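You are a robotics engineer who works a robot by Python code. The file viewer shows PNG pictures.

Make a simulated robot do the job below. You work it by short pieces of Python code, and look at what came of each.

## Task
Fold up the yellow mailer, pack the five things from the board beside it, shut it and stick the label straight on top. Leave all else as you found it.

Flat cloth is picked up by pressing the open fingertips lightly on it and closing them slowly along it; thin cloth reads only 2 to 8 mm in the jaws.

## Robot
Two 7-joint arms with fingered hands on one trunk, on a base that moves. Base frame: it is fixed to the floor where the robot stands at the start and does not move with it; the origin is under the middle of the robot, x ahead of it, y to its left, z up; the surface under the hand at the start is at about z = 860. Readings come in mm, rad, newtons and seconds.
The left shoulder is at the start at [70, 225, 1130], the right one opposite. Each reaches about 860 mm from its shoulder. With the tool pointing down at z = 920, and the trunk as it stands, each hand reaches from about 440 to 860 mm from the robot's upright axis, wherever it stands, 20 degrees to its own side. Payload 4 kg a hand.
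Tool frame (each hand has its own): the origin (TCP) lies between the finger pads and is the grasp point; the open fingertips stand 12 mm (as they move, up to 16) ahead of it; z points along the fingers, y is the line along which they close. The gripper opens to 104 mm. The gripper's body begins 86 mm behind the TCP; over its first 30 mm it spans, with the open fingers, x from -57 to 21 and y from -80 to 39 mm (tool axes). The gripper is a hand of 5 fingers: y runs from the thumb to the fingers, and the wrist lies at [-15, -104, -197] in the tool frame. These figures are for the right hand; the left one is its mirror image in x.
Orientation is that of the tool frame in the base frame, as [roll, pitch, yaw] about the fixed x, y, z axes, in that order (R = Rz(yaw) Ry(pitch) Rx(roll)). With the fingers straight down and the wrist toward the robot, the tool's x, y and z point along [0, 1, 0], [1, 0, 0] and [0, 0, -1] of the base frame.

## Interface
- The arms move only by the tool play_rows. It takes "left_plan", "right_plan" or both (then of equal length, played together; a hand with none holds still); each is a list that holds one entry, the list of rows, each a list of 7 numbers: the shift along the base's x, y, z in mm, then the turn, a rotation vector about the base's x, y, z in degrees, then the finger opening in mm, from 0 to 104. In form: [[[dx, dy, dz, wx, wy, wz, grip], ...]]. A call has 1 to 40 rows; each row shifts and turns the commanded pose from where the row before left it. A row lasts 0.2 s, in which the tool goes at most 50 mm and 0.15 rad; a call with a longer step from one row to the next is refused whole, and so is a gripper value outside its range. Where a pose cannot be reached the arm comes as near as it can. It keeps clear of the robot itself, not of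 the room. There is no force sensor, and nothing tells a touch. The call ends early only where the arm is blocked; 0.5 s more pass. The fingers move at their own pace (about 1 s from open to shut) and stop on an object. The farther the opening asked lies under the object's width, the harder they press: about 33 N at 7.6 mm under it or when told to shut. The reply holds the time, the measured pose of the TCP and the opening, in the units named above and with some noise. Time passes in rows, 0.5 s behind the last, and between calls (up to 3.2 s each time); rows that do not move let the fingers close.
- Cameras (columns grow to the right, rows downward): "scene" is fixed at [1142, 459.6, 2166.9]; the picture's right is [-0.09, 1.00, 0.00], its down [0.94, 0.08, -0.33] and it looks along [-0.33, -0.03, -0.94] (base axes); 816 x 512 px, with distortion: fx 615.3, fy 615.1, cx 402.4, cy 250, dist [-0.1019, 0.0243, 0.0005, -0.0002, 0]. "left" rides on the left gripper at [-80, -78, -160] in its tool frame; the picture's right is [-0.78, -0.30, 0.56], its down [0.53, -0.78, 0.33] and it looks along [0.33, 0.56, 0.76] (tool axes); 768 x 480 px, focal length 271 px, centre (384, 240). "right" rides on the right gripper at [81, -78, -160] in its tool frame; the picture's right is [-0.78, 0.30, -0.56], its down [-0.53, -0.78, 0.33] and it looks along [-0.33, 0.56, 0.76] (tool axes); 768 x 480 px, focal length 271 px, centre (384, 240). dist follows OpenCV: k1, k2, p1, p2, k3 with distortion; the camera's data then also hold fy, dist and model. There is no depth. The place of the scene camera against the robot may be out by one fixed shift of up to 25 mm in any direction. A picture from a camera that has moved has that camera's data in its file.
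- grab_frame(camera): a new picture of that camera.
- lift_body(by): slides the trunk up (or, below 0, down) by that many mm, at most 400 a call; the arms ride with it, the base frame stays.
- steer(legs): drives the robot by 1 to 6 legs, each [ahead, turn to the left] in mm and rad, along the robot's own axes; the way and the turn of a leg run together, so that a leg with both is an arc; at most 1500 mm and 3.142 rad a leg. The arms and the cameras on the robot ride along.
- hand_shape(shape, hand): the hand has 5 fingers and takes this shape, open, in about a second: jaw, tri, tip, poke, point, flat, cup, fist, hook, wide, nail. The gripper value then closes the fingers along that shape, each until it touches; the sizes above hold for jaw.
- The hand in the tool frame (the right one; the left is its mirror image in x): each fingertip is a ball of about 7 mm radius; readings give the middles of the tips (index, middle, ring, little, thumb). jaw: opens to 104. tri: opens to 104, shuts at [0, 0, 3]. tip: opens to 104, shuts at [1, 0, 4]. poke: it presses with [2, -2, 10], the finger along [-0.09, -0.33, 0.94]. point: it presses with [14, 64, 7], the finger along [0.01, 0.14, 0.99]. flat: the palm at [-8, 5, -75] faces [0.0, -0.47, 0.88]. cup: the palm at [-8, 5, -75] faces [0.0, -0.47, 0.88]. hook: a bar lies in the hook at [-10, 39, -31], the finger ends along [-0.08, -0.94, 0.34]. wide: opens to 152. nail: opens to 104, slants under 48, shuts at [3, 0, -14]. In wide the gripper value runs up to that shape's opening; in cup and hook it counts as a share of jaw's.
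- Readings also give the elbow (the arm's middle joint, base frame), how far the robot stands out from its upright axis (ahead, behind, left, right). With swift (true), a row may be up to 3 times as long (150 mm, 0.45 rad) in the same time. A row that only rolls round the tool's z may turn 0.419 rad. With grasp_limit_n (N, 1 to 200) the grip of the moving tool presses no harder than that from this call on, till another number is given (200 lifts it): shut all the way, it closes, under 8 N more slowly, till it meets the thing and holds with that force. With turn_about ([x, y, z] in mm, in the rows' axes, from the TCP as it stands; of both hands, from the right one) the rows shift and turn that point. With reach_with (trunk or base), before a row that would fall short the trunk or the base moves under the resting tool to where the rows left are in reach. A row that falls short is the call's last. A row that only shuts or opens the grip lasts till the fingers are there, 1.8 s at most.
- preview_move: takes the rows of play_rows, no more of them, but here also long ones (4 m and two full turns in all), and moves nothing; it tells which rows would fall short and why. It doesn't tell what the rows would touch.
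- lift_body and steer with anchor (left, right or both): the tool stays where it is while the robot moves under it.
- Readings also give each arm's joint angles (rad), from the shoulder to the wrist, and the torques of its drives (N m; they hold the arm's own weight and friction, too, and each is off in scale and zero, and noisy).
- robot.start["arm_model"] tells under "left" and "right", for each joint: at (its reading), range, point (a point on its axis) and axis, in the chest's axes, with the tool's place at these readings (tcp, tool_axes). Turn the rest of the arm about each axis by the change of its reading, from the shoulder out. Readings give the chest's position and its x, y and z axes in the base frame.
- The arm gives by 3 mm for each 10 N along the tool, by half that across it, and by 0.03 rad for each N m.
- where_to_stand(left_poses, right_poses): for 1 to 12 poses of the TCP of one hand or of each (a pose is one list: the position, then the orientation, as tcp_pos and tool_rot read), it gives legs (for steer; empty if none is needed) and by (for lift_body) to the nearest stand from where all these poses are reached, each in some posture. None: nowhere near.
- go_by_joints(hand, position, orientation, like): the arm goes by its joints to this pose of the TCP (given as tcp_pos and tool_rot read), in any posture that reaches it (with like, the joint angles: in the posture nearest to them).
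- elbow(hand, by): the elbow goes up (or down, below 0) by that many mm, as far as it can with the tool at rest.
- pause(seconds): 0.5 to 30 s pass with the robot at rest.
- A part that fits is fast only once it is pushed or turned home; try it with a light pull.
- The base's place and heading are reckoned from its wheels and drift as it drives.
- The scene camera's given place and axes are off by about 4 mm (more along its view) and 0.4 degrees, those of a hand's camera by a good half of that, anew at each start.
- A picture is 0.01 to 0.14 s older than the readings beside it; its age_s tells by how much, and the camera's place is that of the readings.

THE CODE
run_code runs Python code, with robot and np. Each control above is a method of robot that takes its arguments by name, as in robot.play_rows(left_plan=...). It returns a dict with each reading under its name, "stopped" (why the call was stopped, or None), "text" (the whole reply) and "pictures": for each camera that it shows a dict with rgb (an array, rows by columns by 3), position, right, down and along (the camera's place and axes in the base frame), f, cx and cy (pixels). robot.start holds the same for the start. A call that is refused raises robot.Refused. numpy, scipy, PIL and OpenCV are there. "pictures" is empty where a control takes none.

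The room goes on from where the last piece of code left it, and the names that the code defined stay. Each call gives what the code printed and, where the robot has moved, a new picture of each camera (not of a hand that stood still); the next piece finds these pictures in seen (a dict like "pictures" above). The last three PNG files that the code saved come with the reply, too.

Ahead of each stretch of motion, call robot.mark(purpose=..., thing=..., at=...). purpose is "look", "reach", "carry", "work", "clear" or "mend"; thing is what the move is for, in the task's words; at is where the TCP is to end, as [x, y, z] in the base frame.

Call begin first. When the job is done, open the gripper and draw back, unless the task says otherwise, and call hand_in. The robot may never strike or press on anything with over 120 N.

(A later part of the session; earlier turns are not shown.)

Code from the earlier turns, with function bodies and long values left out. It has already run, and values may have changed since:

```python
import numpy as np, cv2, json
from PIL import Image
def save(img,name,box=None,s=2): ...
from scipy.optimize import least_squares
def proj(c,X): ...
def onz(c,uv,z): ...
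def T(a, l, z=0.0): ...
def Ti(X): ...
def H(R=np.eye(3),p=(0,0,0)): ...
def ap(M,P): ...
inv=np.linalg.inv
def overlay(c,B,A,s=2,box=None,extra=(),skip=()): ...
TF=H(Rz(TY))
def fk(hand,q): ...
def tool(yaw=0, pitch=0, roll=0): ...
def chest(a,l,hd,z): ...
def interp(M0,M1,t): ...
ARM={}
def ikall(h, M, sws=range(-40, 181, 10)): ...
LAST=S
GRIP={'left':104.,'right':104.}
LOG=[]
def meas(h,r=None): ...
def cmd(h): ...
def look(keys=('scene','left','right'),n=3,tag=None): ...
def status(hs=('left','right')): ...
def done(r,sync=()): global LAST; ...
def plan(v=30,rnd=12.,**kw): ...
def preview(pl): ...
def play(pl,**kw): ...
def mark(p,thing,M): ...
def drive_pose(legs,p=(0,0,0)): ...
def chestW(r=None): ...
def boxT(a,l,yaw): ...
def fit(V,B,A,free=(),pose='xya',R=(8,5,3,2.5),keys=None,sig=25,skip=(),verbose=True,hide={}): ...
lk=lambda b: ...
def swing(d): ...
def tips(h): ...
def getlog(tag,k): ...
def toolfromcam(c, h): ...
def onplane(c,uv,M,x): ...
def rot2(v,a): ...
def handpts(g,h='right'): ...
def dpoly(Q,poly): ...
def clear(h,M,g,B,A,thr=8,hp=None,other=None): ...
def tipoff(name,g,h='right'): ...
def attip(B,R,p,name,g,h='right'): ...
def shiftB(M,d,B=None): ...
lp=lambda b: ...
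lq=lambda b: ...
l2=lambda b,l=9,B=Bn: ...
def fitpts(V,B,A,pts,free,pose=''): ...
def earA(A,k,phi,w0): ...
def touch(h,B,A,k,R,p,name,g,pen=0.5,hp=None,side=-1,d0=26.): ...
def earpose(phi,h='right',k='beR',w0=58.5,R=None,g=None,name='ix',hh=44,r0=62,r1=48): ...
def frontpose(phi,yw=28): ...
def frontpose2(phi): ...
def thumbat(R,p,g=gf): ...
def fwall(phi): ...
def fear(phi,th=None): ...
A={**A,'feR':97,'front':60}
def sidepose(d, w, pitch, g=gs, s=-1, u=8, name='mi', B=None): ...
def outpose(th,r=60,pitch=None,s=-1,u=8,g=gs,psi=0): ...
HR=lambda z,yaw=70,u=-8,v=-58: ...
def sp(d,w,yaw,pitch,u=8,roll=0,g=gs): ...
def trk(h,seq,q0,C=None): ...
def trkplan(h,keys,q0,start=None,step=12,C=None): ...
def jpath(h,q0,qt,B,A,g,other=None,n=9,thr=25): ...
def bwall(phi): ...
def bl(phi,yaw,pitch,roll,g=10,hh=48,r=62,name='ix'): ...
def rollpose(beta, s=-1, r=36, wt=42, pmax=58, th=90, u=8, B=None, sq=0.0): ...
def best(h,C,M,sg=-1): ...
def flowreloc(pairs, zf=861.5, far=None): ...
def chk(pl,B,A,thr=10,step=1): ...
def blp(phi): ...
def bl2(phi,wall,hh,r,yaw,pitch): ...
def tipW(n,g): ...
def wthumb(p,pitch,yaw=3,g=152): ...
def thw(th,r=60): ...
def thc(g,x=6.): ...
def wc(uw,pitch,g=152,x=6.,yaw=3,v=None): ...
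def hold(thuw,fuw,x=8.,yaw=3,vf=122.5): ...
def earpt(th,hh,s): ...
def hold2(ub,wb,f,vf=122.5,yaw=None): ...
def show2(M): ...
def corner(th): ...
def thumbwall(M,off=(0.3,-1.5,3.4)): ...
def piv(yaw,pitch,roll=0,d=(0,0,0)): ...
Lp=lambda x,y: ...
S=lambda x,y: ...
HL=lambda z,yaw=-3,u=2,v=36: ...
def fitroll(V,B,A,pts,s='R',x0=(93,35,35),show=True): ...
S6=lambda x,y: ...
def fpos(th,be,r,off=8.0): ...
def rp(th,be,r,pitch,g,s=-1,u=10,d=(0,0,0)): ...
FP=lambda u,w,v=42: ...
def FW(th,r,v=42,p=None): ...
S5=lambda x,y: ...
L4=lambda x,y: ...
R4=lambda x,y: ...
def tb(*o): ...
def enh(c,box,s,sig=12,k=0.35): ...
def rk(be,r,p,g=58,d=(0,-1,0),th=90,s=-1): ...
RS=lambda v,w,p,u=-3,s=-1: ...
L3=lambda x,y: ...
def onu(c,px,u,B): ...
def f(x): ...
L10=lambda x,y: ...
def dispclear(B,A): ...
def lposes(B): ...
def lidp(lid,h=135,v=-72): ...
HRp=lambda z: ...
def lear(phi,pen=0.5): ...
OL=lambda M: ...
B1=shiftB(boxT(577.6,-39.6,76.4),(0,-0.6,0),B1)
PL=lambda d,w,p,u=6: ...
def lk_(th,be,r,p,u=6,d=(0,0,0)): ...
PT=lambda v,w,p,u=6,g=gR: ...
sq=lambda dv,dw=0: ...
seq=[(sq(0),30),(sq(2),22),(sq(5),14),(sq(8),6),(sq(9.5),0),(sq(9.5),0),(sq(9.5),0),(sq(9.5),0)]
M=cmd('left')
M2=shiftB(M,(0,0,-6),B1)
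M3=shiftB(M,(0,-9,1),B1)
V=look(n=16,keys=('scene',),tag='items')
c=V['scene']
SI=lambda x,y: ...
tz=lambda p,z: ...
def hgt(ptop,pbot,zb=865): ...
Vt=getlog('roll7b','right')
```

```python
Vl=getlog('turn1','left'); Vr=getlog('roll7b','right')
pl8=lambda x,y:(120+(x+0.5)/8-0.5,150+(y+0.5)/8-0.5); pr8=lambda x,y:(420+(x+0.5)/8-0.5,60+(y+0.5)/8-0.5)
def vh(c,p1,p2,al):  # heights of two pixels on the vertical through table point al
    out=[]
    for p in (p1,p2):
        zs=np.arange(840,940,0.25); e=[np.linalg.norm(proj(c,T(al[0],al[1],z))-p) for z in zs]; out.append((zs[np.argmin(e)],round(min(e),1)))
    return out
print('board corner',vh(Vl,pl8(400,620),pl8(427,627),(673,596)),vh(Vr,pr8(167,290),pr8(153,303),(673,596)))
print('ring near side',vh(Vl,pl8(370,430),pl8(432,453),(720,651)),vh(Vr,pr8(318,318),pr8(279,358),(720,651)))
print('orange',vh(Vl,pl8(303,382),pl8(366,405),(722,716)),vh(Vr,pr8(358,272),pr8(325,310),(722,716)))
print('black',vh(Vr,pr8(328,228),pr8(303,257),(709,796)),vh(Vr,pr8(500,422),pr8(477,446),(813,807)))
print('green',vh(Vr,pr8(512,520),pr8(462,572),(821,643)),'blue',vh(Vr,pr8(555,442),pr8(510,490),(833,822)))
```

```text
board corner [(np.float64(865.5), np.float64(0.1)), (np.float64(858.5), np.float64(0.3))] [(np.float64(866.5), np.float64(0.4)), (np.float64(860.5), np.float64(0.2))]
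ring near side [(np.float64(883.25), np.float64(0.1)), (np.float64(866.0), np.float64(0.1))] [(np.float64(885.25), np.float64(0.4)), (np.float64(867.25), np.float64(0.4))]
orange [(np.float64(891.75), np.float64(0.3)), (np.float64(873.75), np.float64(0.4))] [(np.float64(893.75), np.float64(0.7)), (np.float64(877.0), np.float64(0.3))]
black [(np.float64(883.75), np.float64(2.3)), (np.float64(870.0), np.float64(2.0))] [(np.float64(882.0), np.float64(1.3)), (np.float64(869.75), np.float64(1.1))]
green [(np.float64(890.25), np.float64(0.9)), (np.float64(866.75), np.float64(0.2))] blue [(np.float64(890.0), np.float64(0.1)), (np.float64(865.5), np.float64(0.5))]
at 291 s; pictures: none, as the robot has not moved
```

```python
ITEM={'green':(869,643,97,24),'blue':(881,822,97,24),'black':(760,836,67,17),'orange':(752,741,54,26),'ring':(749,651,55,18)}
def cardd(Q):
    s=np.clip(((Q[:,0]-415)*150+(Q[:,2]-860)*266)/(150**2+266**2),0,1)
    return np.sqrt((Q[:,0]-415-150*s)**2+(Q[:,2]-860-266*s)**2+np.maximum(np.maximum(322-Q[:,1],Q[:,1]-750),0)**2)
def armpts(h,q,C):
    F,p=fk(h,q); P=ap(inv(TF)@C,np.array([p[1],p[3],p[5]]))
    return np.vstack([np.linspace(P[0],P[1],8),np.linspace(P[1],P[2],8)]),np.r_[[62]*8,np.linspace(62,48,8)]
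def bestarm(h,M,C,sws=range(0,181,20)):
    best=(-999,None,None)
    for sw,q,el,mg in ikall(h,inv(C)@M,sws):
        if mg<0.12: continue
        P,R=armpts(h,q,C); d=(cardd(P)-R).min()
        if d>best[0]: best=(round(d),sw,q)
    return best
def wd(h,M,C): return np.linalg.norm(ap(inv(C)@M,[-15*(1 if h=='right' else -1),-104,-197])-ARM[h][1][1])
PICK={'green':(20,),'blue':(35,),'black':(95,),'orange':(-2,88),'ring':(20,)}
for st in ((110,520,45,1250),(110,560,45,1250),(110,600,45,1250),(110,600,60,1250),(110,560,60,1230),(110,560,45,1200)):
    C=chest(*st); s=''
    for k,ys in PICK.items():
        for y in ys:
            M=TF@H(tool(y,0,0),(*ITEM[k][:2],880)); b=bestarm('right',M,C); s+=f' {k}{y}:{wd("right",M,C):.0f}/{b[0]}/{b[1]}'
    print(st,s); s=''
    for bp in ((640,-15,-5),(690,20,-10),(730,60,-10)):
        for v,y in ((-52,-10),(52,-10)):
            M=boxT(*bp)@H(tool(y,0,0),(0,v,15)); b=bestarm('right',M,C); s+=f' {bp[0]},{v}:{wd("right",M,C):.0f}/{b[0]}/{b[1]}'
    print('      ',s)
```

```text
(110, 520, 45, 1250)  green20:523/61/120 blue35:618/22/120 black95:593/39/120 orange-2:490/29/120 orange88:528/59/120 ring20:425/36/120
        640,-52:541/211/140 640,52:459/214/140 690,-52:524/209/120 690,52:457/181/120 730,-52:515/201/120 730,52:457/150/120
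(110, 560, 45, 1250)  green20:510/64/120 blue35:597/38/120 black95:572/48/120 orange-2:465/30/120 orange88:512/63/120 ring20:409/33/120
        640,-52:575/207/120 640,52:491/210/140 690,-52:557/200/120 690,52:486/172/120 730,-52:545/191/120 730,52:483/139/120
(110, 600, 45, 1250)  green20:500/67/120 blue35:578/46/120 black95:553/53/120 orange-2:442/31/120 orange88:499/66/120 ring20:395/3/100
        640,-52:611/184/120 640,52:524/197/140 690,-52:590/182/120 690,52:516/160/120 730,-52:577/173/120 730,52:510/127/120
(110, 600, 60, 1250)  green20:472/119/180 blue35:535/58/120 black95:512/63/120 orange-2:397/35/140 orange88:466/112/160 ring20:365/40/160
        640,-52:656/-999/None 640,52:566/128/60 690,-52:632/113/120 690,52:551/96/60 730,-52:614/119/120 730,52:540/99/140
(110, 560, 60, 1230)  green20:470/113/160 blue35:546/43/120 black95:521/49/120 orange-2:409/34/140 orange88:468/109/160 ring20:364/39/160
        640,-52:614/108/40 640,52:524/149/60 690,-52:591/92/40 690,52:512/136/160 730,-52:575/149/140 730,52:503/115/140
(110, 560, 45, 1200)  green20:495/38/120 blue35:584/14/120 black95:559/22/120 orange-2:449/30/120 orange88:498/37/120 ring20:390/32/140
        640,-52:562/189/120 640,52:475/189/140 690,-52:543/187/120 690,52:470/172/120 730,-52:531/178/120 730,52:467/140/100
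at 291 s; pictures: none, as the robot has not moved
```

```python
def swrange(h,M,C,thr=25):
    ok=set(); al=set()
    for sw,q,el,mg in ikall(h,inv(C)@M,range(0,181,10)):
        if mg<0.1 or q[5]>0: continue
        P,R=armpts(h,q,C); al.add(sw)
        if (cardd(P)-R).min()>thr: ok.add(sw)
    f=lambda s:f'{min(s)}-{max(s)}' if s else '-'
    return f(ok)
for st in ((100,575,50,1280),(100,575,50,1330),(100,575,58,1330),(100,555,58,1330),(100,540,60,1360)):
    C=chest(*st); s=''
    for k,ys in PICK.items():
        for y in ys:
            M=TF@H(tool(y,0,0),(*ITEM[k][:2],880)); s+=f' {k}{y}:{wd("right",M,C):.0f}/{swrange("right",M,C)}'
    for bp in ((655,-10,0),(680,10,-8)):
        for v,y in ((-52,-10),(52,-10)):
            M=boxT(*bp)@H(tool(y,0,0),(0,v,15)); s+=f' {bp[0]},{v}:{wd("right",M,C):.0f}/{swrange("right",M,C)}'
    print(st,s)
```

```text
(100, 575, 50, 1280)  green20:514/100-120 blue35:591/110-130 black95:567/100-120 orange-2:459/110-120 orange88:513/100-120 ring20:412/120-120 655,-52:625/0-120 655,52:538/10-130 680,-52:603/0-130 680,52:526/20-180
(100, 575, 50, 1330)  green20:535/100-130 blue35:610/90-140 black95:587/90-120 orange-2:483/110-130 orange88:535/100-120 ring20:439/120-120 655,-52:644/- 655,52:559/0-120 680,-52:622/0-110 680,52:548/10-120
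(100, 575, 58, 1330)  green20:521/100-130 blue35:588/90-140 black95:566/90-120 orange-2:461/100-130 orange88:518/100-120 ring20:424/120-120 655,-52:666/- 655,52:579/0-80 680,-52:644/- 680,52:567/10-80
(100, 555, 58, 1330)  green20:524/100-130 blue35:597/90-140 black95:574/90-120 orange-2:470/100-130 orange88:523/100-120 ring20:428/110-120 655,-52:649/- 655,52:563/0-80 680,-52:627/0-120 680,52:551/10-80
(100, 540, 60, 1360)  green20:539/90-140 blue35:612/80-140 black95:589/90-120 orange-2:489/100-130 orange88:539/90-120 ring20:447/110-130 655,-52:655/- 655,52:571/0-80 680,-52:633/0-100 680,52:560/10-80
at 291 s; pictures: none, as the robot has not moved
```

```python
def armpts(h,q,C):
    F,p=fk(h,q); P=ap(inv(TF)@C,np.array([p[1],p[3],p[5]]))
    return np.vstack([np.linspace(P[0],P[1],12),np.linspace(P[1],P[2],14)]),np.r_[[48]*12,np.linspace(46,42,14)]
def swtab(h,M,C):
    o={}
    for sw,q,el,mg in ikall(h,inv(C)@M,range(40,181,20)):
        if q[5]>0 and sw in o: continue
        P,R=armpts(h,q,C); o[sw]=f'{sw}:{(cardd(P)-R).min():.0f}'+('*' if mg<0.15 else '')+('+' if q[5]>0 else '')
    return ' '.join(o.values())
for st in ((112,560,50,1330),(112,540,55,1370)):
    C=chest(*st); print(st)
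    for k,ys in {'green':(20,60),'blue':(35,),'black':(95,),'orange':(88,),'ring':(20,80)}.items():
        for y in ys:
            M=TF@H(tool(y,0,0),(*ITEM[k][:2],882)); print('  ',k,y,round(wd('right',M,C)),swtab('right',M,C))
    for bp in ((680,10,-8),(720,40,-8)):
        for v,y in ((-52,-10),(52,-10)):
            M=boxT(*bp)@H(tool(y,0,0),(0,v,15)); print('  ',bp,v,round(wd('right',M,C)),swtab('right',M,C))
    for p,y in (((750,650,1020),80),((750,400,1020),30),((650,200,1020),0)):
        M=TF@H(tool(y,0,0),p); print('  ',p,round(wd('right',M,C)),swtab('right',M,C))
```

```text
(112, 560, 50, 1330)
   green 20 528 40:-43 60:-46 80:7 100:67 120:108
   green 60 565 40:-43 60:-35 80:13 100:64 120:106 140:136*+
   blue 35 606 40:-32 60:-3 80:29 100:61 120:90 140:106*
   black 95 583 40:-34 60:-16 80:26 100:67 120:101 140:114*+
   orange 88 529 40:-48 60:-38 80:14 100:70 120:107
   ring 20 433 40:-42 60:-43 80:-16 100:31 120:45
   ring 80 492 40:-44 60:-38 80:-8 100:53 120:92
   (680, 10, -8) -52 605 40:147 60:177 80:197* 100:207* 120:210*
   (680, 10, -8) 52 531 40:119 60:151 80:171* 120:185* 140:183*
   (720, 40, -8) -52 598 40:129* 60:160* 80:183* 100:195 120:199*
   (720, 40, -8) 52 531 40:95 60:126 80:145 100:155* 120:158 140:156* 180:139*
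   (750, 650, 1020) 439 40:-42 60:-12 80:64 100:130 120:157 140:161+ 160:161
   (750, 400, 1020) 381 40:-3 60:31* 80:61 100:83 120:94 140:95 160:95+ 180:95
   (650, 200, 1020) 374 40:113 60:123 140:124* 160:124+ 180:124
(112, 540, 55, 1370)
   green 20 542 40:-41 60:-28 80:26 100:80 120:113 140:130*
   green 60 578 40:-37 60:-13 80:33 100:81 120:118 140:141+
   blue 35 619 40:-8 60:18 80:47 100:75 120:95 140:105
   black 95 596 40:-33 60:4 80:45 100:83 120:105 140:116+
   orange 88 543 40:-44 60:-27 80:31 100:83 120:111 140:123*+
   ring 20 453 40:-40 60:-45 80:-4 100:34 120:47
   ring 80 508 40:-42 60:-41 80:10 100:64 120:97 140:113*
   (680, 10, -8) -52 620 40:147 60:172 80:189 100:200* 120:204*
   (680, 10, -8) 52 548 40:118 60:148 80:168 120:183*
   (720, 40, -8) -52 613 40:128 60:154 80:173* 100:185*
   (720, 40, -8) 52 547 40:93 60:123 80:142 100:152* 120:156*
   (750, 650, 1020) 445 40:-32 60:10 80:82 100:141 120:160 140:161+ 160:161 180:161*
   (750, 400, 1020) 388 40:7 60:38 80:66* 100:85 120:95 140:95 160:95* 180:95*
   (650, 200, 1020) 384 40:113 60:123 140:124* 160:124* 180:124*
at 291 s; pictures: none, as the robot has not moved
```

```python
import itertools
PK={'green':35,'blue':40,'black':95,'orange':88,'ring':70}
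res=[]
for l,hd,z in itertools.product((520,560,600,640),(25,35,45,55),(1300,1340,1380)):
    C=chest(112,l,hd,z); w=[];cl=[];mgs=[]
    for k,y in PK.items():
        M=TF@H(tool(y,0,0),(*ITEM[k][:2],882)); w.append(wd('right',M,C)); so=[x for x in ikall('right',inv(C)@M,(95,)) if x[1][5]<0]
        if not so: cl.append(-99);mgs.append(-1);continue
        b=max(so,key=lambda x:x[3]); P,R=armpts('right',b[1],C); cl.append((cardd(P)-R).min()); mgs.append(b[3])
    for v in (-52,52):
        M=boxT(680,10,-6)@H(tool(-10,0,0),(0,v,15)); w.append(wd('right',M,C)); so=[x for x in ikall('right',inv(C)@M,(95,)) if x[1][5]<0]
        mgs.append(max([x[3] for x in so]) if so else -1)
    if max(w)<625 and min(mgs)>0.05: res.append((l,hd,z,np.round(w).astype(int).tolist(),round(min(cl)),np.round(mgs,2).tolist()))
for r_ in res: print(r_)
```

```text
(560, 45, 1300, [535, 613, 587, 529, 473, 585, 509], 29, [1.22, 0.69, 0.88, 1.11, 0.9, 0.15, 0.06])
(600, 45, 1300, [527, 595, 568, 516, 467, 618, 539], 20, [1.17, 0.86, 0.92, 1.1, 0.87, 0.25, 0.09])
at 291 s; pictures: none, as the robot has not moved
```

```python
def swivel(h,q):
    F,p=fk(h,q); w=p[5]-p[1]; n=w/np.linalg.norm(w); e=p[3]-p[1]; dn=np.array([0,0,-1.])+n*n[2]; dn/=np.linalg.norm(dn); sd=np.cross(n,dn)*(1 if h=='left' else -1)
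    return np.degrees(np.arctan2(e@sd,e@dn))
C=chest(112,570,45,1320); Bp=boxT(680,10,-6)
M=Bp@H(tool(-10,0,0),(0,52,15))
for x in ikall('right',inv(C)@M,(40,70,95,120)): print(x[0],x[1].round(2))
M=TF@H(tool(35,0,0),(869,643,882)); so=[x for x in ikall('right',inv(C)@M,(110,)) if x[1][5]<0]; print([x[1].round(2) for x in so]); q=so[0][1]; last=(M,50)
for k,v in (('green',-52),('blue',52),('black',-52),('ring',-52),('orange',52)):
    Mp=TF@H(tool(PK[k],0,0),(*ITEM[k][:2],882)); up=H(p=(0,0,140))@Mp; Mb=Bp@H(tool(-10,0,0),(0,v,15)); via=TF@H(tool(0,0,0),(680,260,1030))
    ks=[up,Mp,up,via,H(p=(0,0,125))@Mb,Mb,H(p=(0,0,125))@Mb,via]
    s=''
    for Mk in ks:
        Q,E=trkplan('right',[(Mk,50)],q,start=last,C=C); q=Q[-1]; last=(Mk,50)
        cl=min((cardd(P)-R).min() for P,R in (armpts('right',x,C) for x in Q)); s+=f' {swivel("right",q):.0f}/{cl:.0f}'+('!' if E.max()>1 else '')
    print(k,s,q.round(2))
```

```text
40 [-0.54  0.42  1.4   1.35  0.79 -1.03 -0.32]
40 [-0.54  0.42  1.4   1.35 -2.35  1.03  2.83]
70 [-0.88  0.51  1.14  1.35  1.03 -0.76 -0.05]
95 [ 1.99  2.5  -2.21  1.35  1.2  -0.51  0.15]
120 [ 1.73  2.32 -2.38  1.35  1.32 -0.24  0.39]
120 [ 1.73  2.32 -2.38  1.35 -1.82  0.24 -2.76]
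[array([ 1.14,  1.1 , -1.73,  1.26,  1.01, -0.44,  0.78])]
Traceback (most recent call last):
  File "code174", line 13, in <module>
    Q,E=trkplan('right',[(Mk,50)],q,start=last,C=C); q=Q[-1]; last=(Mk,50)
        ~~~~~~~^^^^^^^^^^^^^^^^^^^^^^^^^^^^^^^^^^^^
  File "code75", line 8, in trkplan
    D=dense(h,keys,start=start); n=max(3,len(D[0])//step)
  File "code11", line 38, in dense
    Pn=[Ms[0][:3,3]];Q=[Rot.from_matrix(Ms[0][:3,:3]).as_quat()];Gs=[gs[0]]
        ~~~~~^^^^^^
TypeError: tuple indices must be integers or slices, not tuple
at 291 s; pictures: none, as the robot has not moved
```

```python
def simpack(st,bp,sw0=110,yb=-10):
    C=chest(*st); Bp=boxT(*bp); print(st,bp)
    M=TF@H(tool(35,0,0),(869,643,1022)); so=[x for x in ikall('right',inv(C)@M,(sw0,)) if x[1][5]<0]; q=so[0][1]; last=M
    for k,v in (('green',-52),('blue',52),('black',-52),('ring',-52),('orange',52)):
        Mp=TF@H(tool(PK[k],0,0),(*ITEM[k][:2],882)); up=H(p=(0,0,140))@Mp; Mb=Bp@H(tool(yb,0,0),(0,v,15)); via=TF@H(tool(0,0,0),(bp[0]+10,bp[1]+270,1030))
        ks=[up,Mp,up,via,H(p=(0,0,125))@Mb,Mb,H(p=(0,0,125))@Mb,via]; s=''; QQ=[]
        for Mk in ks:
            if np.abs(Mk-last).max()<1e-3: continue
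            Q,E=trk('right',[interp(last,Mk,t) for t in np.linspace(0,1,14)[1:]],q,C); q=Q[-1]; last=Mk; QQ.append(Q)
            cl=min((cardd(P)-R).min() for P,R in (armpts('right',x,C) for x in Q)); s+=f' {swivel("right",q):.0f}/{cl:.0f}'+('!' if E.max()>1 else '')
        QQ=np.vstack(QQ); print(' ',k,s,QQ.min(0).round(1),QQ.max(0).round(1))
simpack((112,580,45,1310),(690,20,-6))
simpack((112,600,42,1300),(720,40,-6))
```

```text
(112, 580, 45, 1310) (690, 20, -6)
  green  125/108 110/113 88/67 91/82 85/197 91/203 94/74 [ 1.5  1.1 -2.3  0.8  0.9 -1.  -0.6] [ 2.1  2.5 -1.8  2.1  1.7 -0.3  1. ]
  blue  108/68 113/69 108/76 99/69 105/78 107/178 105/180 98/74 [ 1.3  0.6 -2.3  0.8  0.9 -1.   0.3] [ 1.8  2.5 -1.9  2.2  1.4 -0.4  1.1]
  black  97/67 99/53 97/59 102/67 97/82 90/200 96/206 98/74 [ 1.2  0.7 -2.1  0.8  1.  -0.8 -0.9] [ 2.1  2.5 -1.6  2.2  2.  -0.6  0.8]
  ring  101/67 117/74 101/77 98/67 93/82 87/199 93/204 94/74 [ 1.3  1.3 -2.1  0.8  1.  -0.9 -0.6] [ 2.1  2.5 -1.8  2.2  1.7 -0.3  0.7]
  orange  102/67 109/82 102/88 97/67 102/78 104/177 101/179 96/74 [ 1.2  1.  -2.3  1.3  1.  -0.8 -0.8] [ 1.9  2.5 -1.8  2.2  2.  -0.4  0.7]
(112, 600, 42, 1300) (720, 40, -6)
  green  124/102 110/106 84/66 80/79 76/172 79/177 83/71 [ 1.5  1.  -2.3  0.8  1.  -1.  -0.5] [ 2.3  2.4 -1.8  2.   1.5 -0.3  0.9]
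  blue  112/62 117/70 112/77 89/69 90/77 94/153 90/155 88/74 [ 1.4  0.6 -2.2  0.8  0.9 -1.   0.2] [ 2.   2.4 -1.9  2.1  1.5 -0.4  1. ]
  black  100/67 102/54 100/60 93/71 89/82 84/179 88/185 91/75 [ 1.2  0.7 -2.1  0.8  1.  -0.9 -1. ] [ 2.2  2.4 -1.7  2.1  2.1 -0.6  0.7]
  ring  101/69 117/70 101/72 92/70 87/82 83/178 87/183 89/75 [ 1.4  1.2 -2.1  0.8  1.  -1.  -0.5] [ 2.2  2.4 -1.8  2.1  1.6 -0.3  0.7]
  orange  102/68 110/78 102/83 92/70 95/79 99/155 94/157 92/76 [ 1.3  1.  -2.3  1.3  1.  -0.9 -0.8] [ 2.   2.4 -1.9  2.1  2.1 -0.5  0.7]
at 291 s; pictures: none, as the robot has not moved
```

```python
V=look(n=5,tag='preturn')
Bg,Ag=fit(V,B1,A,free=['back','lid','front','dustL','dustR'],pose='xya'); A.update(Ag)
LP=TF@H(tool(-5,10,0),(320,0,1015))
kl=[(shiftB(cmd('left'),(0,0,85),B1),44),(LP,44)]
PINCH=lambda w,u=-86.5,v=-38: B1@H(tool(0,0,0),(u,v,w))
kr=[(HRp(60),44),(HR(100,8,-40,-37),44),(PINCH(98),44),(PINCH(60),40),(PINCH(42),36)]
pl=plan(v=26,rnd=18,left=kl,right=kr); chk(pl,B1,A,thr=15); preview(pl)
GR=inv(B1)@PINCH(42)
path=[(615,-42,60),(655,-25,30),(680,0,2),(686,8,-8)]
Bs=[boxT(*p) for p in path]
print([float(dispclear(interp(a,b,t),A)[0]) for a,b in zip([B1]+Bs,Bs) for t in (0.33,0.66,1)])
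Q,E=trkplan('right',kr+[(b@GR,0) for b in Bs],LAST['right_joint angles']); print(E.max(),Q[::5].round(2),Q[-1].round(2))
preview(plan(v=30,right=kr+[(b@GR,0) for b in Bs]))
```

```text
box [577.7 -39.5 861.2] rpy [ 0.   0.  76.8] {'back': '83.4±0.3', 'lid': '1.6±0.6', 'front': '88.2±0.2', 'dustL': '1.3±0.9', 'dustR': '5.9±1.0'} n [('scene', 474), ('left', 141), ('right', 39)] med 0.75
0  | l [ -9. 127.  29.] brL:ixP14 inL:ixP13 | r [  0. -34.  16.] base:miT3 table:miT6
1  | l [ -9. 127.  48.] inL:liM15 | r [ -0. -35.  34.] 
2  | l [ -9. 128.  72.]  | r [ -4. -35.  55.] 
3  | l [ -9. 131.  94.]  | r [-14. -36.  73.] 
4  | l [-11. 145. 108.]  | r [-29. -36.  87.] 
5  | l [-13. 165. 118.]  | r [-48. -37.  96.] front:thT13
6  | l [-15. 188. 126.]  | r [-68. -38.  97.] front:thT14
7  | l [-17. 210. 135.]  | r [-82. -38.  88.] 
8  | l [-19. 232. 143.]  | r [-86. -38.  70.] 
9  | l [-21. 250. 150.]  | r [-86. -38.  52.] 
10  | l [-22. 260. 154.]  | r [-87. -38.  42.] 
11 rows: every row is in reach
left fingertips at the last pose, as now bent (base frame): [[323.0, 117.0, 1019.0], [319.0, 130.0, 1019.0], [315.0, 147.0, 1022.0], [311.0, 161.0, 1034.0], [266.0, 104.0, 1010.0]]
right fingertips at the last pose, as now bent (base frame): [[589.0, 110.0, 900.0], [606.0, 111.0, 900.0], [623.0, 113.0, 903.0], [637.0, 117.0, 916.0], [603.0, 52.0, 901.0]]
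[46.9, 38.5, 31.4, 16.8, 39.0, 52.3, 48.0, 35.9, 17.6, 19.5, 26.4, 36.3]
0.0003654260699017091 [[ 1.33  0.3  -1.32  1.13  1.46 -1.01 -0.28]
 [ 1.41  0.36 -1.31  1.24  1.45 -1.08 -0.14]
 [ 1.45  0.51 -1.32  1.53  1.32 -1.13  0.22]
 [ 1.39  0.6  -1.35  1.66  1.21 -1.09  0.37]
 [ 1.35  0.59 -1.38  1.69  1.06 -1.11  0.59]
 [ 1.36  0.53 -1.39  1.69  0.9  -1.25  0.91]
 [ 1.37  0.42 -1.4   1.64  0.8  -1.41  1.19]
 [ 1.38  0.27 -1.41  1.49  0.74 -1.57  1.41]
 [ 1.39  0.08 -1.41  1.25  0.71 -1.69  1.58]
 [ 1.42 -0.15 -1.4   0.87  0.69 -1.73  1.69]] [ 1.42 -0.15 -1.4   0.87  0.69 -1.73  1.69]
21 rows: every row is in reach
right fingertips at the last pose, as now bent (base frame): [[586.0, 202.0, 900.0], [589.0, 185.0, 900.0], [594.0, 169.0, 903.0], [598.0, 155.0, 916.0], [530.0, 183.0, 901.0]]
at 291 s; pictures: scene
```

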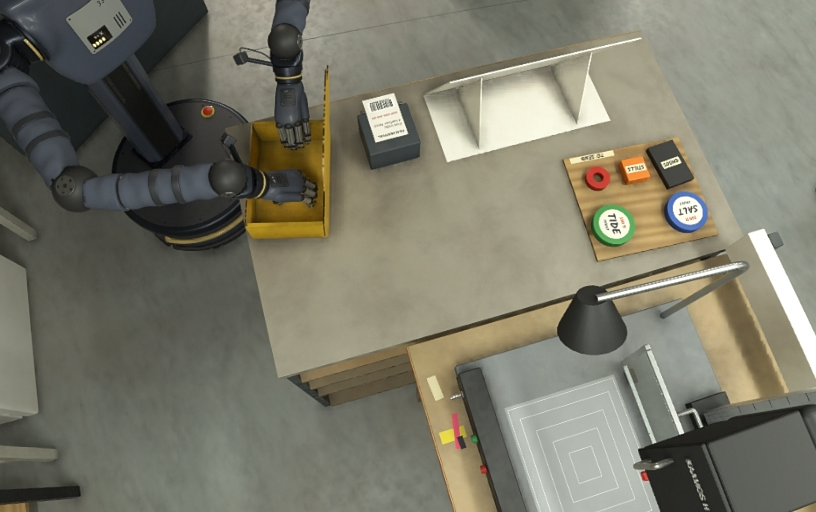

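```python
kr=[(HRp(62),44),(HR(104,8,-40,-37),44),(PINCH(102),44),(PINCH(60),40),(PINCH(42),36)]
pl=plan(v=26,rnd=18,left=kl,right=kr)
mark('reach','yellow mailer: front wall',PINCH(42))
play(pl)
play({'right':[(PINCH(42),0)]}); status()
print(ap(inv(meas('right')),np.array(tips('right'))).round(1))
V=look(n=4,tag='pinchR')
Bg,Ag=fit(V,B1,A,free=['back','lid','front'],pose='xya')
save(np.clip(V['right']['rgb']*1.2,0,255).astype(np.uint8),'r.png',box=(0,0,500,350),s=2.6)
```

```text
t 296.5 stopped None
left T [ 319.1    0.6 1017.3] err [-1.1  0.3  2.3] rot err [0.  0.1 0.1] grip 44.3 q [ 1.48  1.37 -1.24  2.3   1.51 -0.97  0.28] elbow [-108.  105. 1131.]
right T [ 595.3 -133.1  903.7] err [ 0.6 -0.2  0.5] rot err [ 0.2 -0.3  0.4] grip 0.0 q [ 1.34  0.6  -1.35  1.66  1.17 -1.06  0.36] elbow [ 591. -544. 1073.]
[[  6.6   2.6   4.1]
 [ -9.3   2.9   2.4]
 [-27.    2.4  -0.6]
 [-41.7   1.6 -13. ]
 [  0.9  -8.4   2.4]]
box [580.  -40.1 861.2] rpy [ 0.   0.  74.6] {'back': '82.8±0.4', 'lid': '2.2±0.6', 'front': '87.5±0.5'} n [('scene', 463), ('left', 211), ('right', 72)] med 0.77
at 297 s; pictures: scene, right, left, r.png
```

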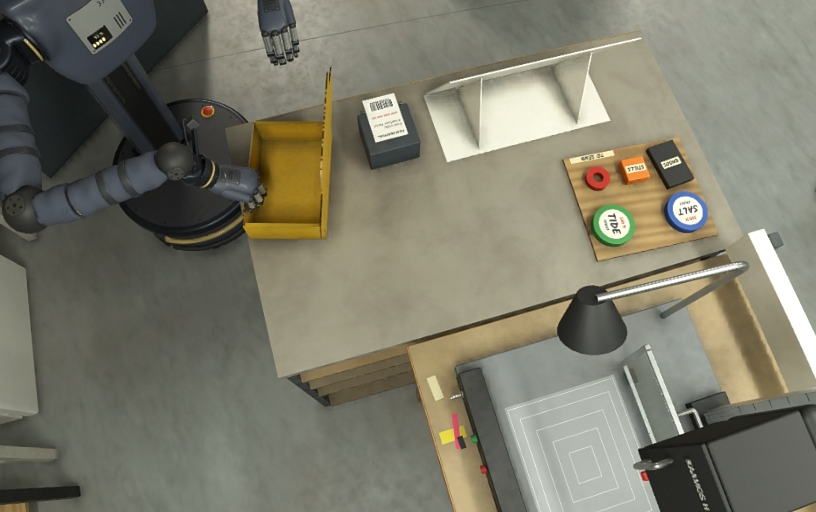

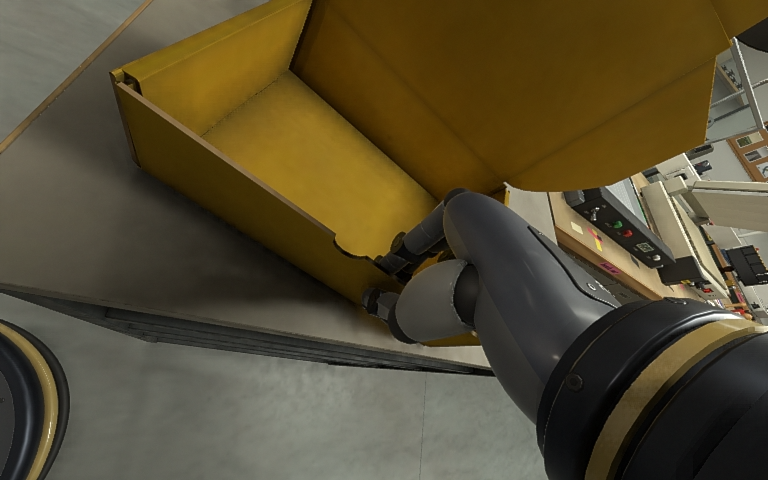

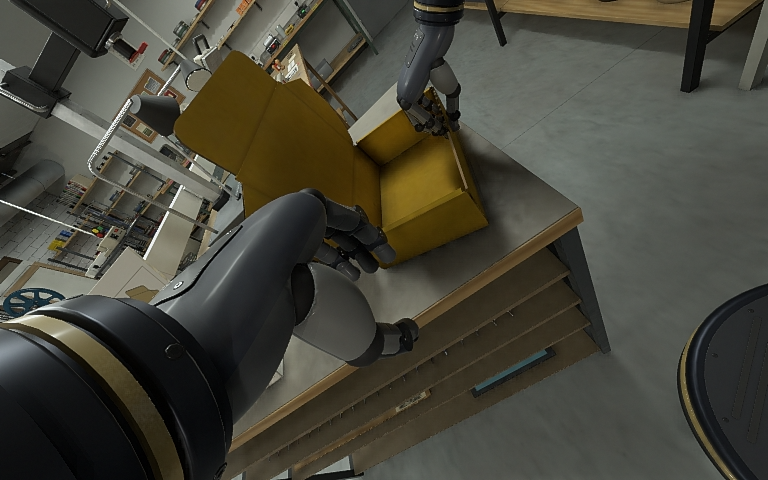

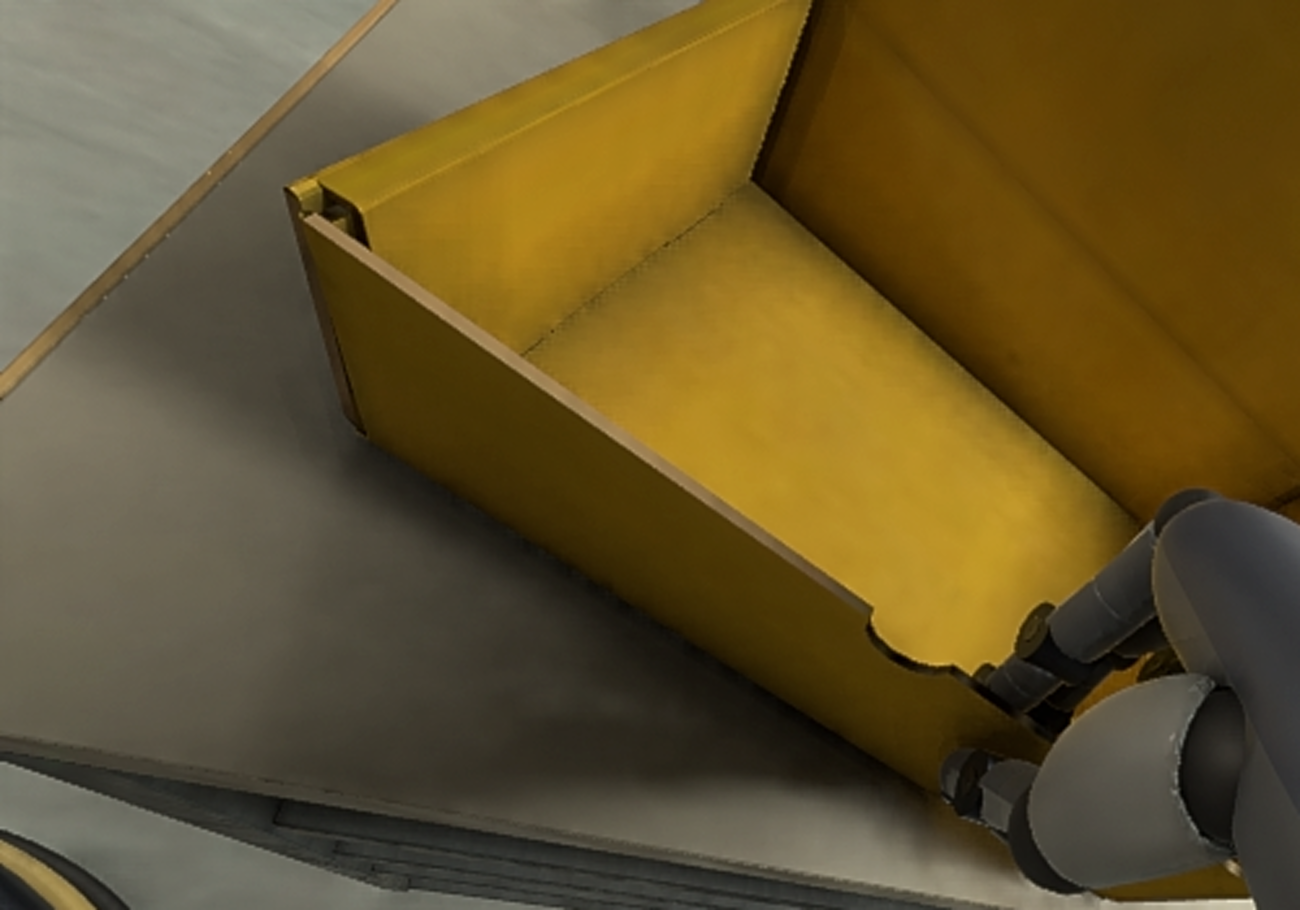

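```python
B1=Bg; GR=inv(B1)@cmd('right')
path=[(618,-48,60),(662,-36,30),(690,-10,3),(688,6,-7)]
Bs=[boxT(*p) for p in path]
pl=plan(v=22,rnd=25,right=[(b@GR,0) for b in Bs])
print([float(dispclear(M@inv(GR),A)[0]) for M,g in pl['right']])
r=preview(pl)
if 'every row is in reach' in r['text']:
    mark('carry','yellow mailer: set it square for packing',Bs[-1]@GR)
    play(pl); status()
    V=look(n=4,tag='turn3')
    Bg,Ag=fit(V,Bs[-1],A,free=['back','lid','front'],pose='xya',R=(14,8,5,3))
    Image.fromarray(overlay(V['scene'],Bg,Ag,4,(200,80,480,330))).save('s.png')
```

```text
[49.6, 43.7, 36.9, 30.1, 23.3, 22.2, 38.8, 56.6, 61.9, 62.8, 59.5, 52.8, 43.2, 31.4, 27.2, 31.4, 35.9]
17 rows: every row is in reach
right fingertips at the last pose, as now bent (base frame): [[565.0, 193.0, 900.0], [569.0, 179.0, 901.0], [574.0, 161.0, 905.0], [577.0, 146.0, 917.0], [556.0, 185.0, 902.0]]
t 300.5 stopped None
left T [ 319.1    0.6 1017.4] err [-1.1  0.3  2.4] rot err [0.  0.1 0.1] grip 44.3 q [ 1.49  1.37 -1.24  2.3   1.52 -0.97  0.28] elbow [-111.  102. 1132.]
right T [596.5 -21.8 904.3] err [-2.  -0.4  1.1] rot err [-0.  -0.2 -0.2] grip 0.0 q [ 1.46 -0.11 -1.46  0.94  0.76 -1.7   1.7 ] elbow [ 498. -336. 1095.]
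box [685.2   7.8 861.2] rpy [ 0.   0.  -9.6] {'back': '82.3±0.7', 'lid': '2.8±1.1', 'front': '88.4±0.5'} n [('scene', 359), ('left', 233), ('right', 67)] med 0.8
at 300 s; pictures: scene, right, s.png
```

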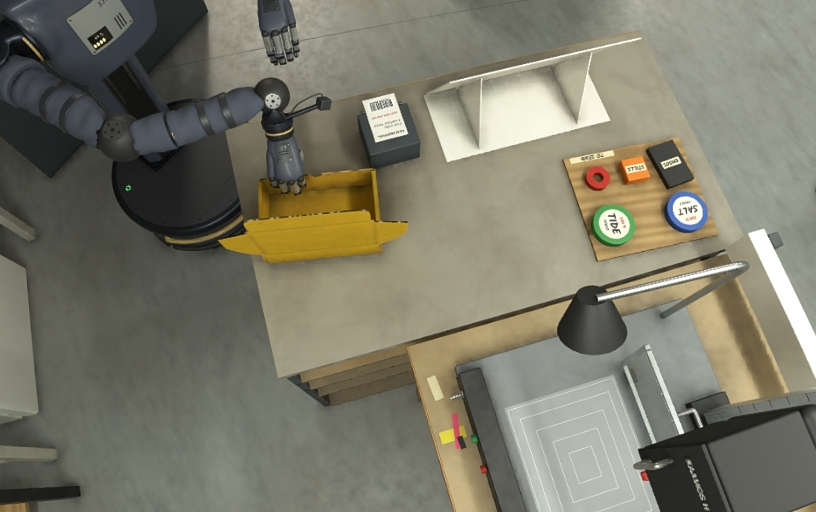

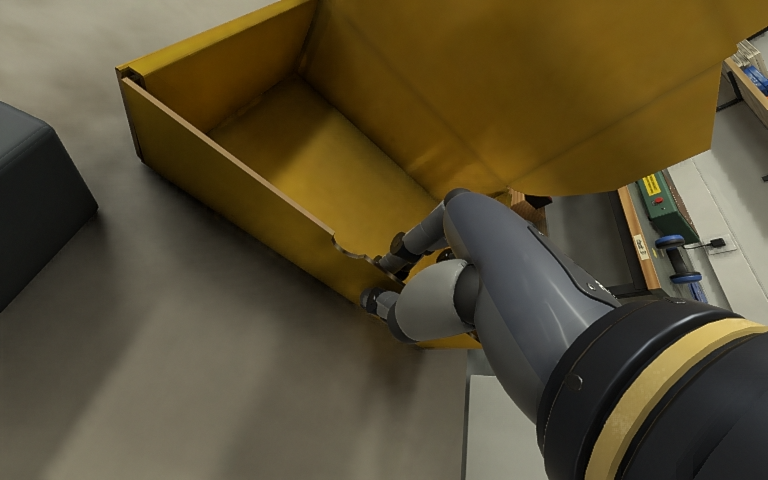

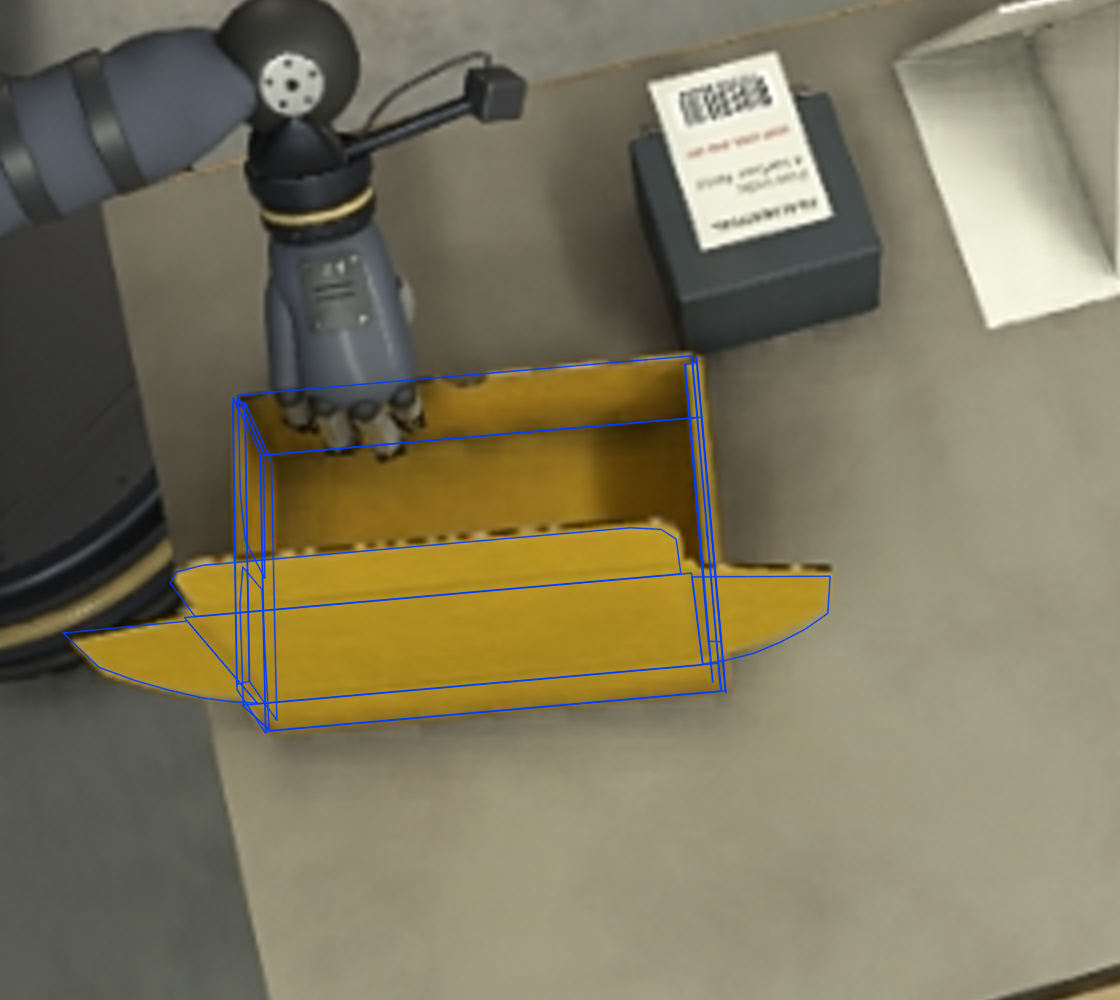

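```python
B1=Bg; A.update(Ag)
def floormap(c,amin=-1500,amax=800,lmin=-1200,lmax=2200,s=4):
    aa,ll=np.meshgrid(np.arange(amax,amin,-s),np.arange(lmax,lmin,-s),indexing='ij')
    X=ap(TF,np.c_[aa.ravel(),ll.ravel(),np.zeros(aa.size)]); p=proj(c,X); front=((X-c['position'])@c['along'])>50
    p[~front]=-10; p=np.nan_to_num(p,nan=-10).reshape(aa.shape+(2,)).astype(np.float32)
    im=cv2.remap(c['rgb'],p[...,0],p[...,1],cv2.INTER_LINEAR)
    px=lambda a,l:(int((lmax-l)/s),int((amax-a)/s))
    for a,l in ((80,-429),(80,100),(112,580)): cv2.circle(im,px(a,l),int(270/s),(255,0,0),1); cv2.circle(im,px(a,l),int(650/s),(0,0,255),1)
    cv2.rectangle(im,px(1000,940),px(378,-168),(0,255,0),1)
    return im
tags=[(t,k) for t,k,c,o in LOG if k!='scene']; seen_=[]
for t in tags:
    if t not in seen_: seen_.append(t)
print(seen_)
ims=[floormap(getlog(*t)) for t in (('S3','left'),('preS3','left'),('turn2','left'),('earL0','left'))]
Image.fromarray(np.vstack([np.hstack(ims[:2]),np.hstack(ims[2:])])).save('m.png')
```

```text
[('S1', 'left'), ('S1', 'right'), ('air', 'left'), ('air', 'right'), ('pre', 'left'), ('pre', 'right'), ('pinch', 'left'), ('pinch', 'right'), ('slid', 'left'), ('slid', 'right'), ('hold', 'left'), ('hold', 'right'), ('b90', 'left'), ('b90', 'right'), ('b120', 'left'), ('b120', 'right'), ('b-open', 'left'), ('b-open', 'right'), ('ear0', 'left'), ('ear0', 'right'), ('ear1', 'left'), ('ear1', 'right'), ('b92', 'left'), ('b92', 'right'), ('b166', 'left'), ('b166', 'right'), ('bflat', 'left'), ('bflat', 'right'), ('b100', 'left'), ('b100', 'right'), ('b76', 'left'), ('brest', 'left'), ('brest', 'right'), ('ear2', 'left'), ('ear2', 'right'), ('drag', 'left'), ('drag', 'right'), ('ear100', 'left'), ('ear100', 'right'), ('ear124', 'left'), ('ear124', 'right'), ('ear148',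 'left'), ('ear148', 'right'), ('front0', 'left'), ('front0', 'right'), ('front60', 'left'), ('front60', 'right'), ('front105', 'left'), ('front105', 'right'), ('front150', 'left'), ('front150', 'right'), ('frest', 'left'), ('frest', 'right'), ('fe145', 'left'), ('fe145', 'right'), ('fe170', 'left'), ('fe170', 'right'), (None, 'left'), (None, 'right'), ('underflap', 'left'), ('underflap', 'right'), ('out90', 'left'), ('out90', 'right'), ('out125', 'left'), ('out125', 'right'), ('outrest', 'left'), ('outrest', 'right'), ('preturn', 'left'), ('preturn', 'right'), ('S2', 'left'), ('S2', 'right'), ('overbeL', 'left'), ('overbeL', 'right'), ('beL100', 'left'), ('beL100', 'right'), ('beL175', 'left'), ('beL175', 'right'), ('wide', 'left'), ('wide', 'right'), ('thumbfront', 'left'), ('thumbfront', 'right'), ('hold1', 'left'), ('hold1', 'right'), ('land2', 'left'), ('land2', 'right'), ('hold2', 'left'), ('hold2', 'right'), ('hold3', 'left'), ('hold3', 'right'), ('hold4', 'left'), ('hold4', 'right'), ('preroll', 'left'), ('preroll', 'right'), ('roll1', 'left'), ('roll1', 'right'), ('settle', 'left'), ('settle', 'right'), ('floor2', 'left'), ('floor2', 'right'), ('roll1b', 'left'), ('roll1b', 'right'), ('roll2', 'left'), ('roll2', 'right'), ('roll3', 'left'), ('roll3', 'right'), ('roll4', 'left'), ('roll4', 'right'), ('frontpinch', 'left'), ('frontpinch', 'right'), ('frontpinch2', 'left'), ('frontpinch2', 'right'), ('ctx_new', 'left'), ('ctx_new', 'right'), ('ctx_new2', 'left'), ('ctx_new2', 'right'), ('front90', 'left'), ('front90', 'right'), ('roll5', 'left'), ('roll5', 'right'), ('roll6', 'left'), ('roll6', 'right'), ('roll7', 'left'), ('roll7', 'right'), ('roll7b', 'left'), ('roll7b', 'right'), ('roll8', 'left'), ('roll8', 'right'), ('roll9', 'left'), ('roll9', 'right'), ('roll9b',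 'left'), ('roll9b', 'right'), ('roll10', 'left'), ('roll10', 'right'), ('lidback', 'left'), ('lidback', 'right'), ('turn1', 'left'), ('turn1', 'right'), ('turn2', 'left'), ('turn2', 'right'), ('preS3', 'left'), ('preS3', 'right'), ('S3', 'left'), ('S3', 'right'), ('earL0', 'left'), ('earL0', 'right'), ('earL1', 'left'), ('earL1', 'right'), ('earL2', 'left'), ('earL2', 'right'), ('wedgeL', 'left'), ('wedgeL', 'right'), ('liftL1', 'left'), ('liftL1', 'right'), ('liftL2', 'left'), ('liftL2', 'right'), ('liftL3', 'left'), ('liftL3', 'right'), ('liftL4', 'left'), ('liftL4', 'right'), ('sqL', 'left'), ('sqL', 'right'), ('sqL2', 'left'), ('sqL2', 'right'), ('pinchR', 'left'), ('pinchR', 'right'), ('turn3', 'left'), ('turn3', 'right')]
at 300 s; pictures: m.png
```

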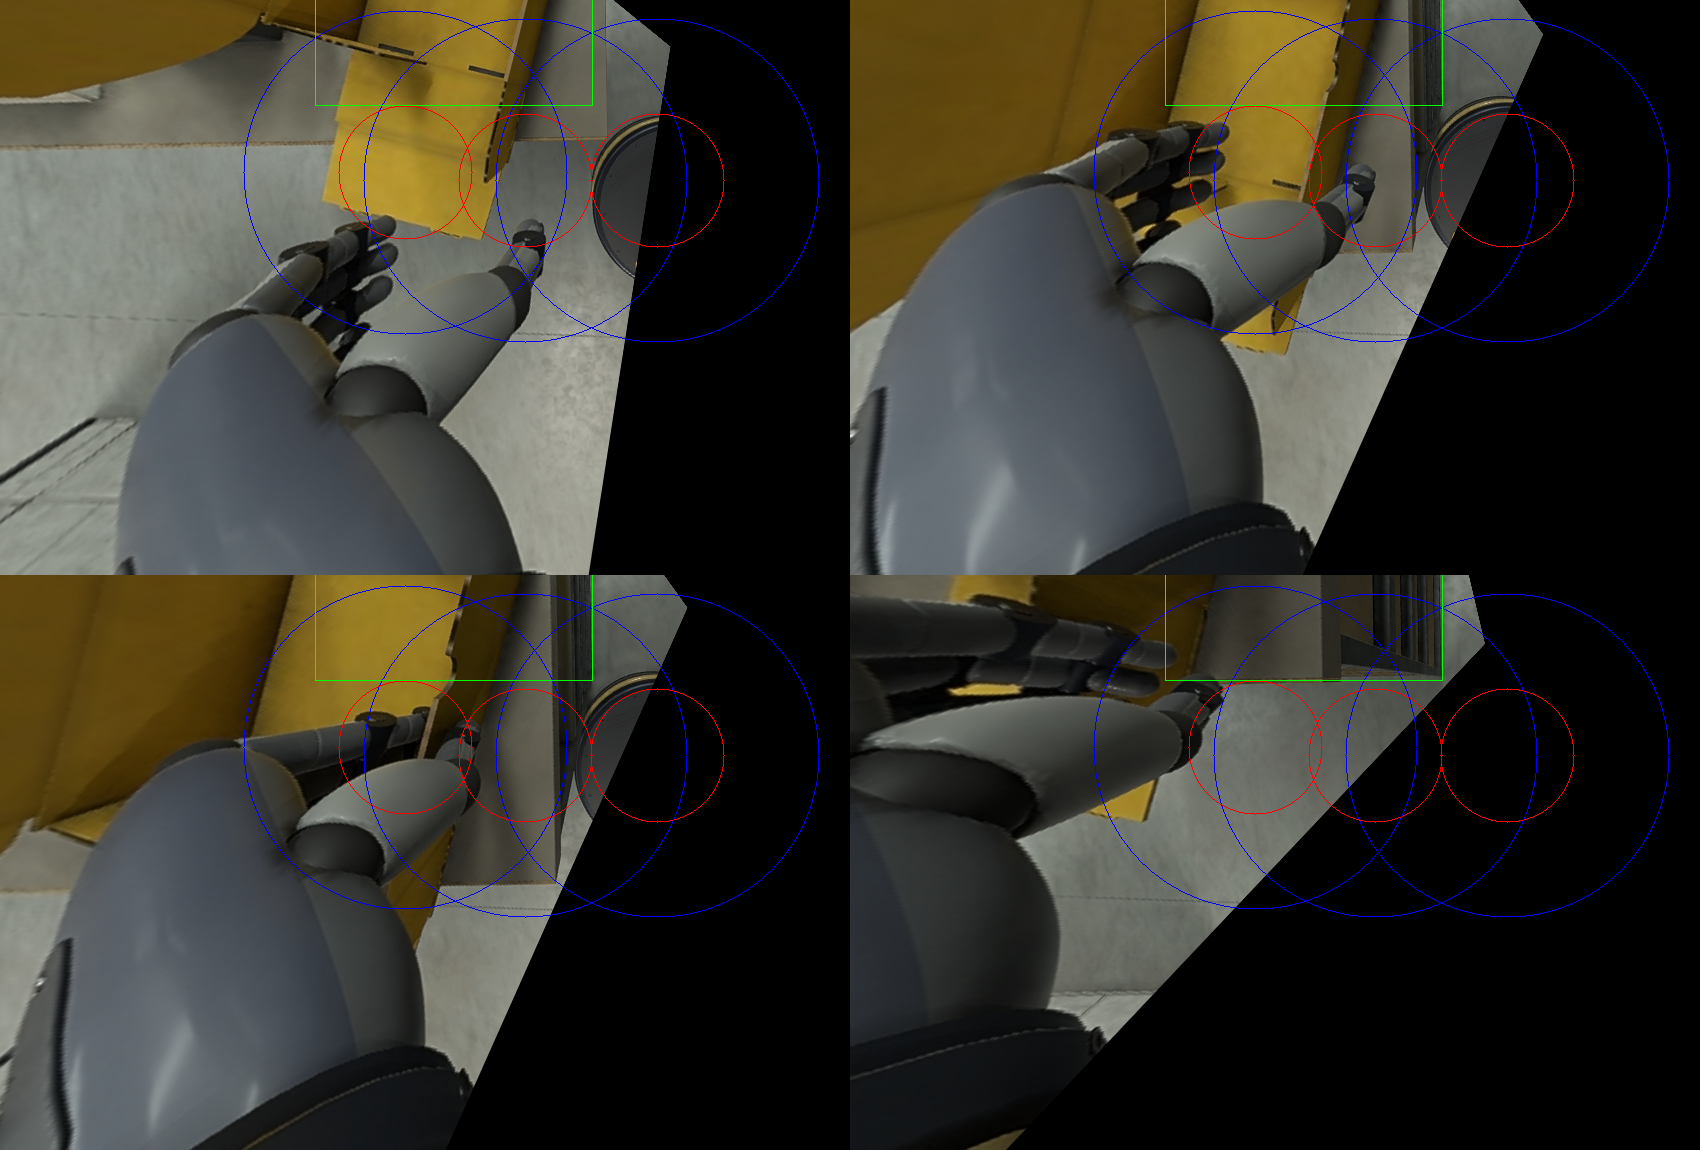

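```python
Cw=chestW(); Ct=inv(TF)@Cw; p0=(Ct[0,3],Ct[1,3],np.arctan2(Ct[1,0],Ct[0,0])); print(np.round(p0,2))
goal=(103,580,np.radians(45))
def legs_(x): return [[0,x[0]],[x[1],0],[220,goal[2]-p0[2]-x[0]]]
so=least_squares(lambda x:(drive_pose(legs_(x),p0)-goal)[:2],[1.0,800]); legs=legs_(so.x); print(np.round(legs,3),drive_pose(legs[:2],p0))
TR=Cw@H(tool(5,0,0),(510,-160,-70))
print(Ti(TR[:3,3]).round())
keys=[(shiftB(cmd('right'),(-3,0,70),B1),120),(TR,120)]
mark('clear','yellow mailer: front wall',TR)
done(robot.hand_shape(shape='wide',hand='right')); GRIP['right']=152
pl=plan(v=32,rnd=25,right=keys); r=preview(pl)
if 'every row is in reach' in r['text']:
    play(pl); status(); print(ap(inv(meas('right')),np.array(tips('right'))).round(1),swivel('right',LAST['right_joint angles']))
    V=look(n=5,tag='preS4')
    Bg,Ag=fit(V,B1,A,free=['back','lid','front'],pose='xya',keys=('scene',))
```

```text
[  78.99 -428.56    0.62]
[[  0.      1.013]
 [810.493   0.   ]
 [220.     -0.849]] [ 27.60926472 380.30256783   1.63422976]
[ 587. -262. 1061.]
13 rows: every row is in reach
right fingertips at the last pose, as now bent (base frame): [[669.0, 31.0, 1075.0], [685.0, 23.0, 1074.0], [700.0, 15.0, 1078.0], [713.0, 0.0, 1096.0], [595.0, -114.0, 1075.0]]
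t 304.6 stopped None
left T [ 319.1    0.7 1017.3] err [-1.1  0.4  2.3] rot err [0.  0.1 0.1] grip 44.3 q [ 1.57  1.37 -1.34  2.3   1.52 -0.95  0.28] elbow [-110.  105. 1136.]
right T [ 587.3 -263.  1061.8] err [ 0.7 -0.8  1.2] rot err [ 0.2 -0.4 -0.1] grip 119.0 q [ 1.69  0.85 -1.28  2.07  1.24 -1.58  1.09] elbow [ 591. -630. 1165.]
[[  5.9  65.9  -1.7]
 [-11.1  66.8  -0.5]
 [-29.3  68.6  -5.2]
 [-43.6  64.6 -25.3]
 [ -0.3 -68.2  -2.5]] 81.62096444799056
box [689.5   7.8 861.2] rpy [  0.    0.  -10.5] {'back': '84.4±0.8', 'lid': '0.8±1.2', 'front': '88.0±0.5'} n [('scene', 378)] med 0.52
at 305 s; pictures: scene, right
```

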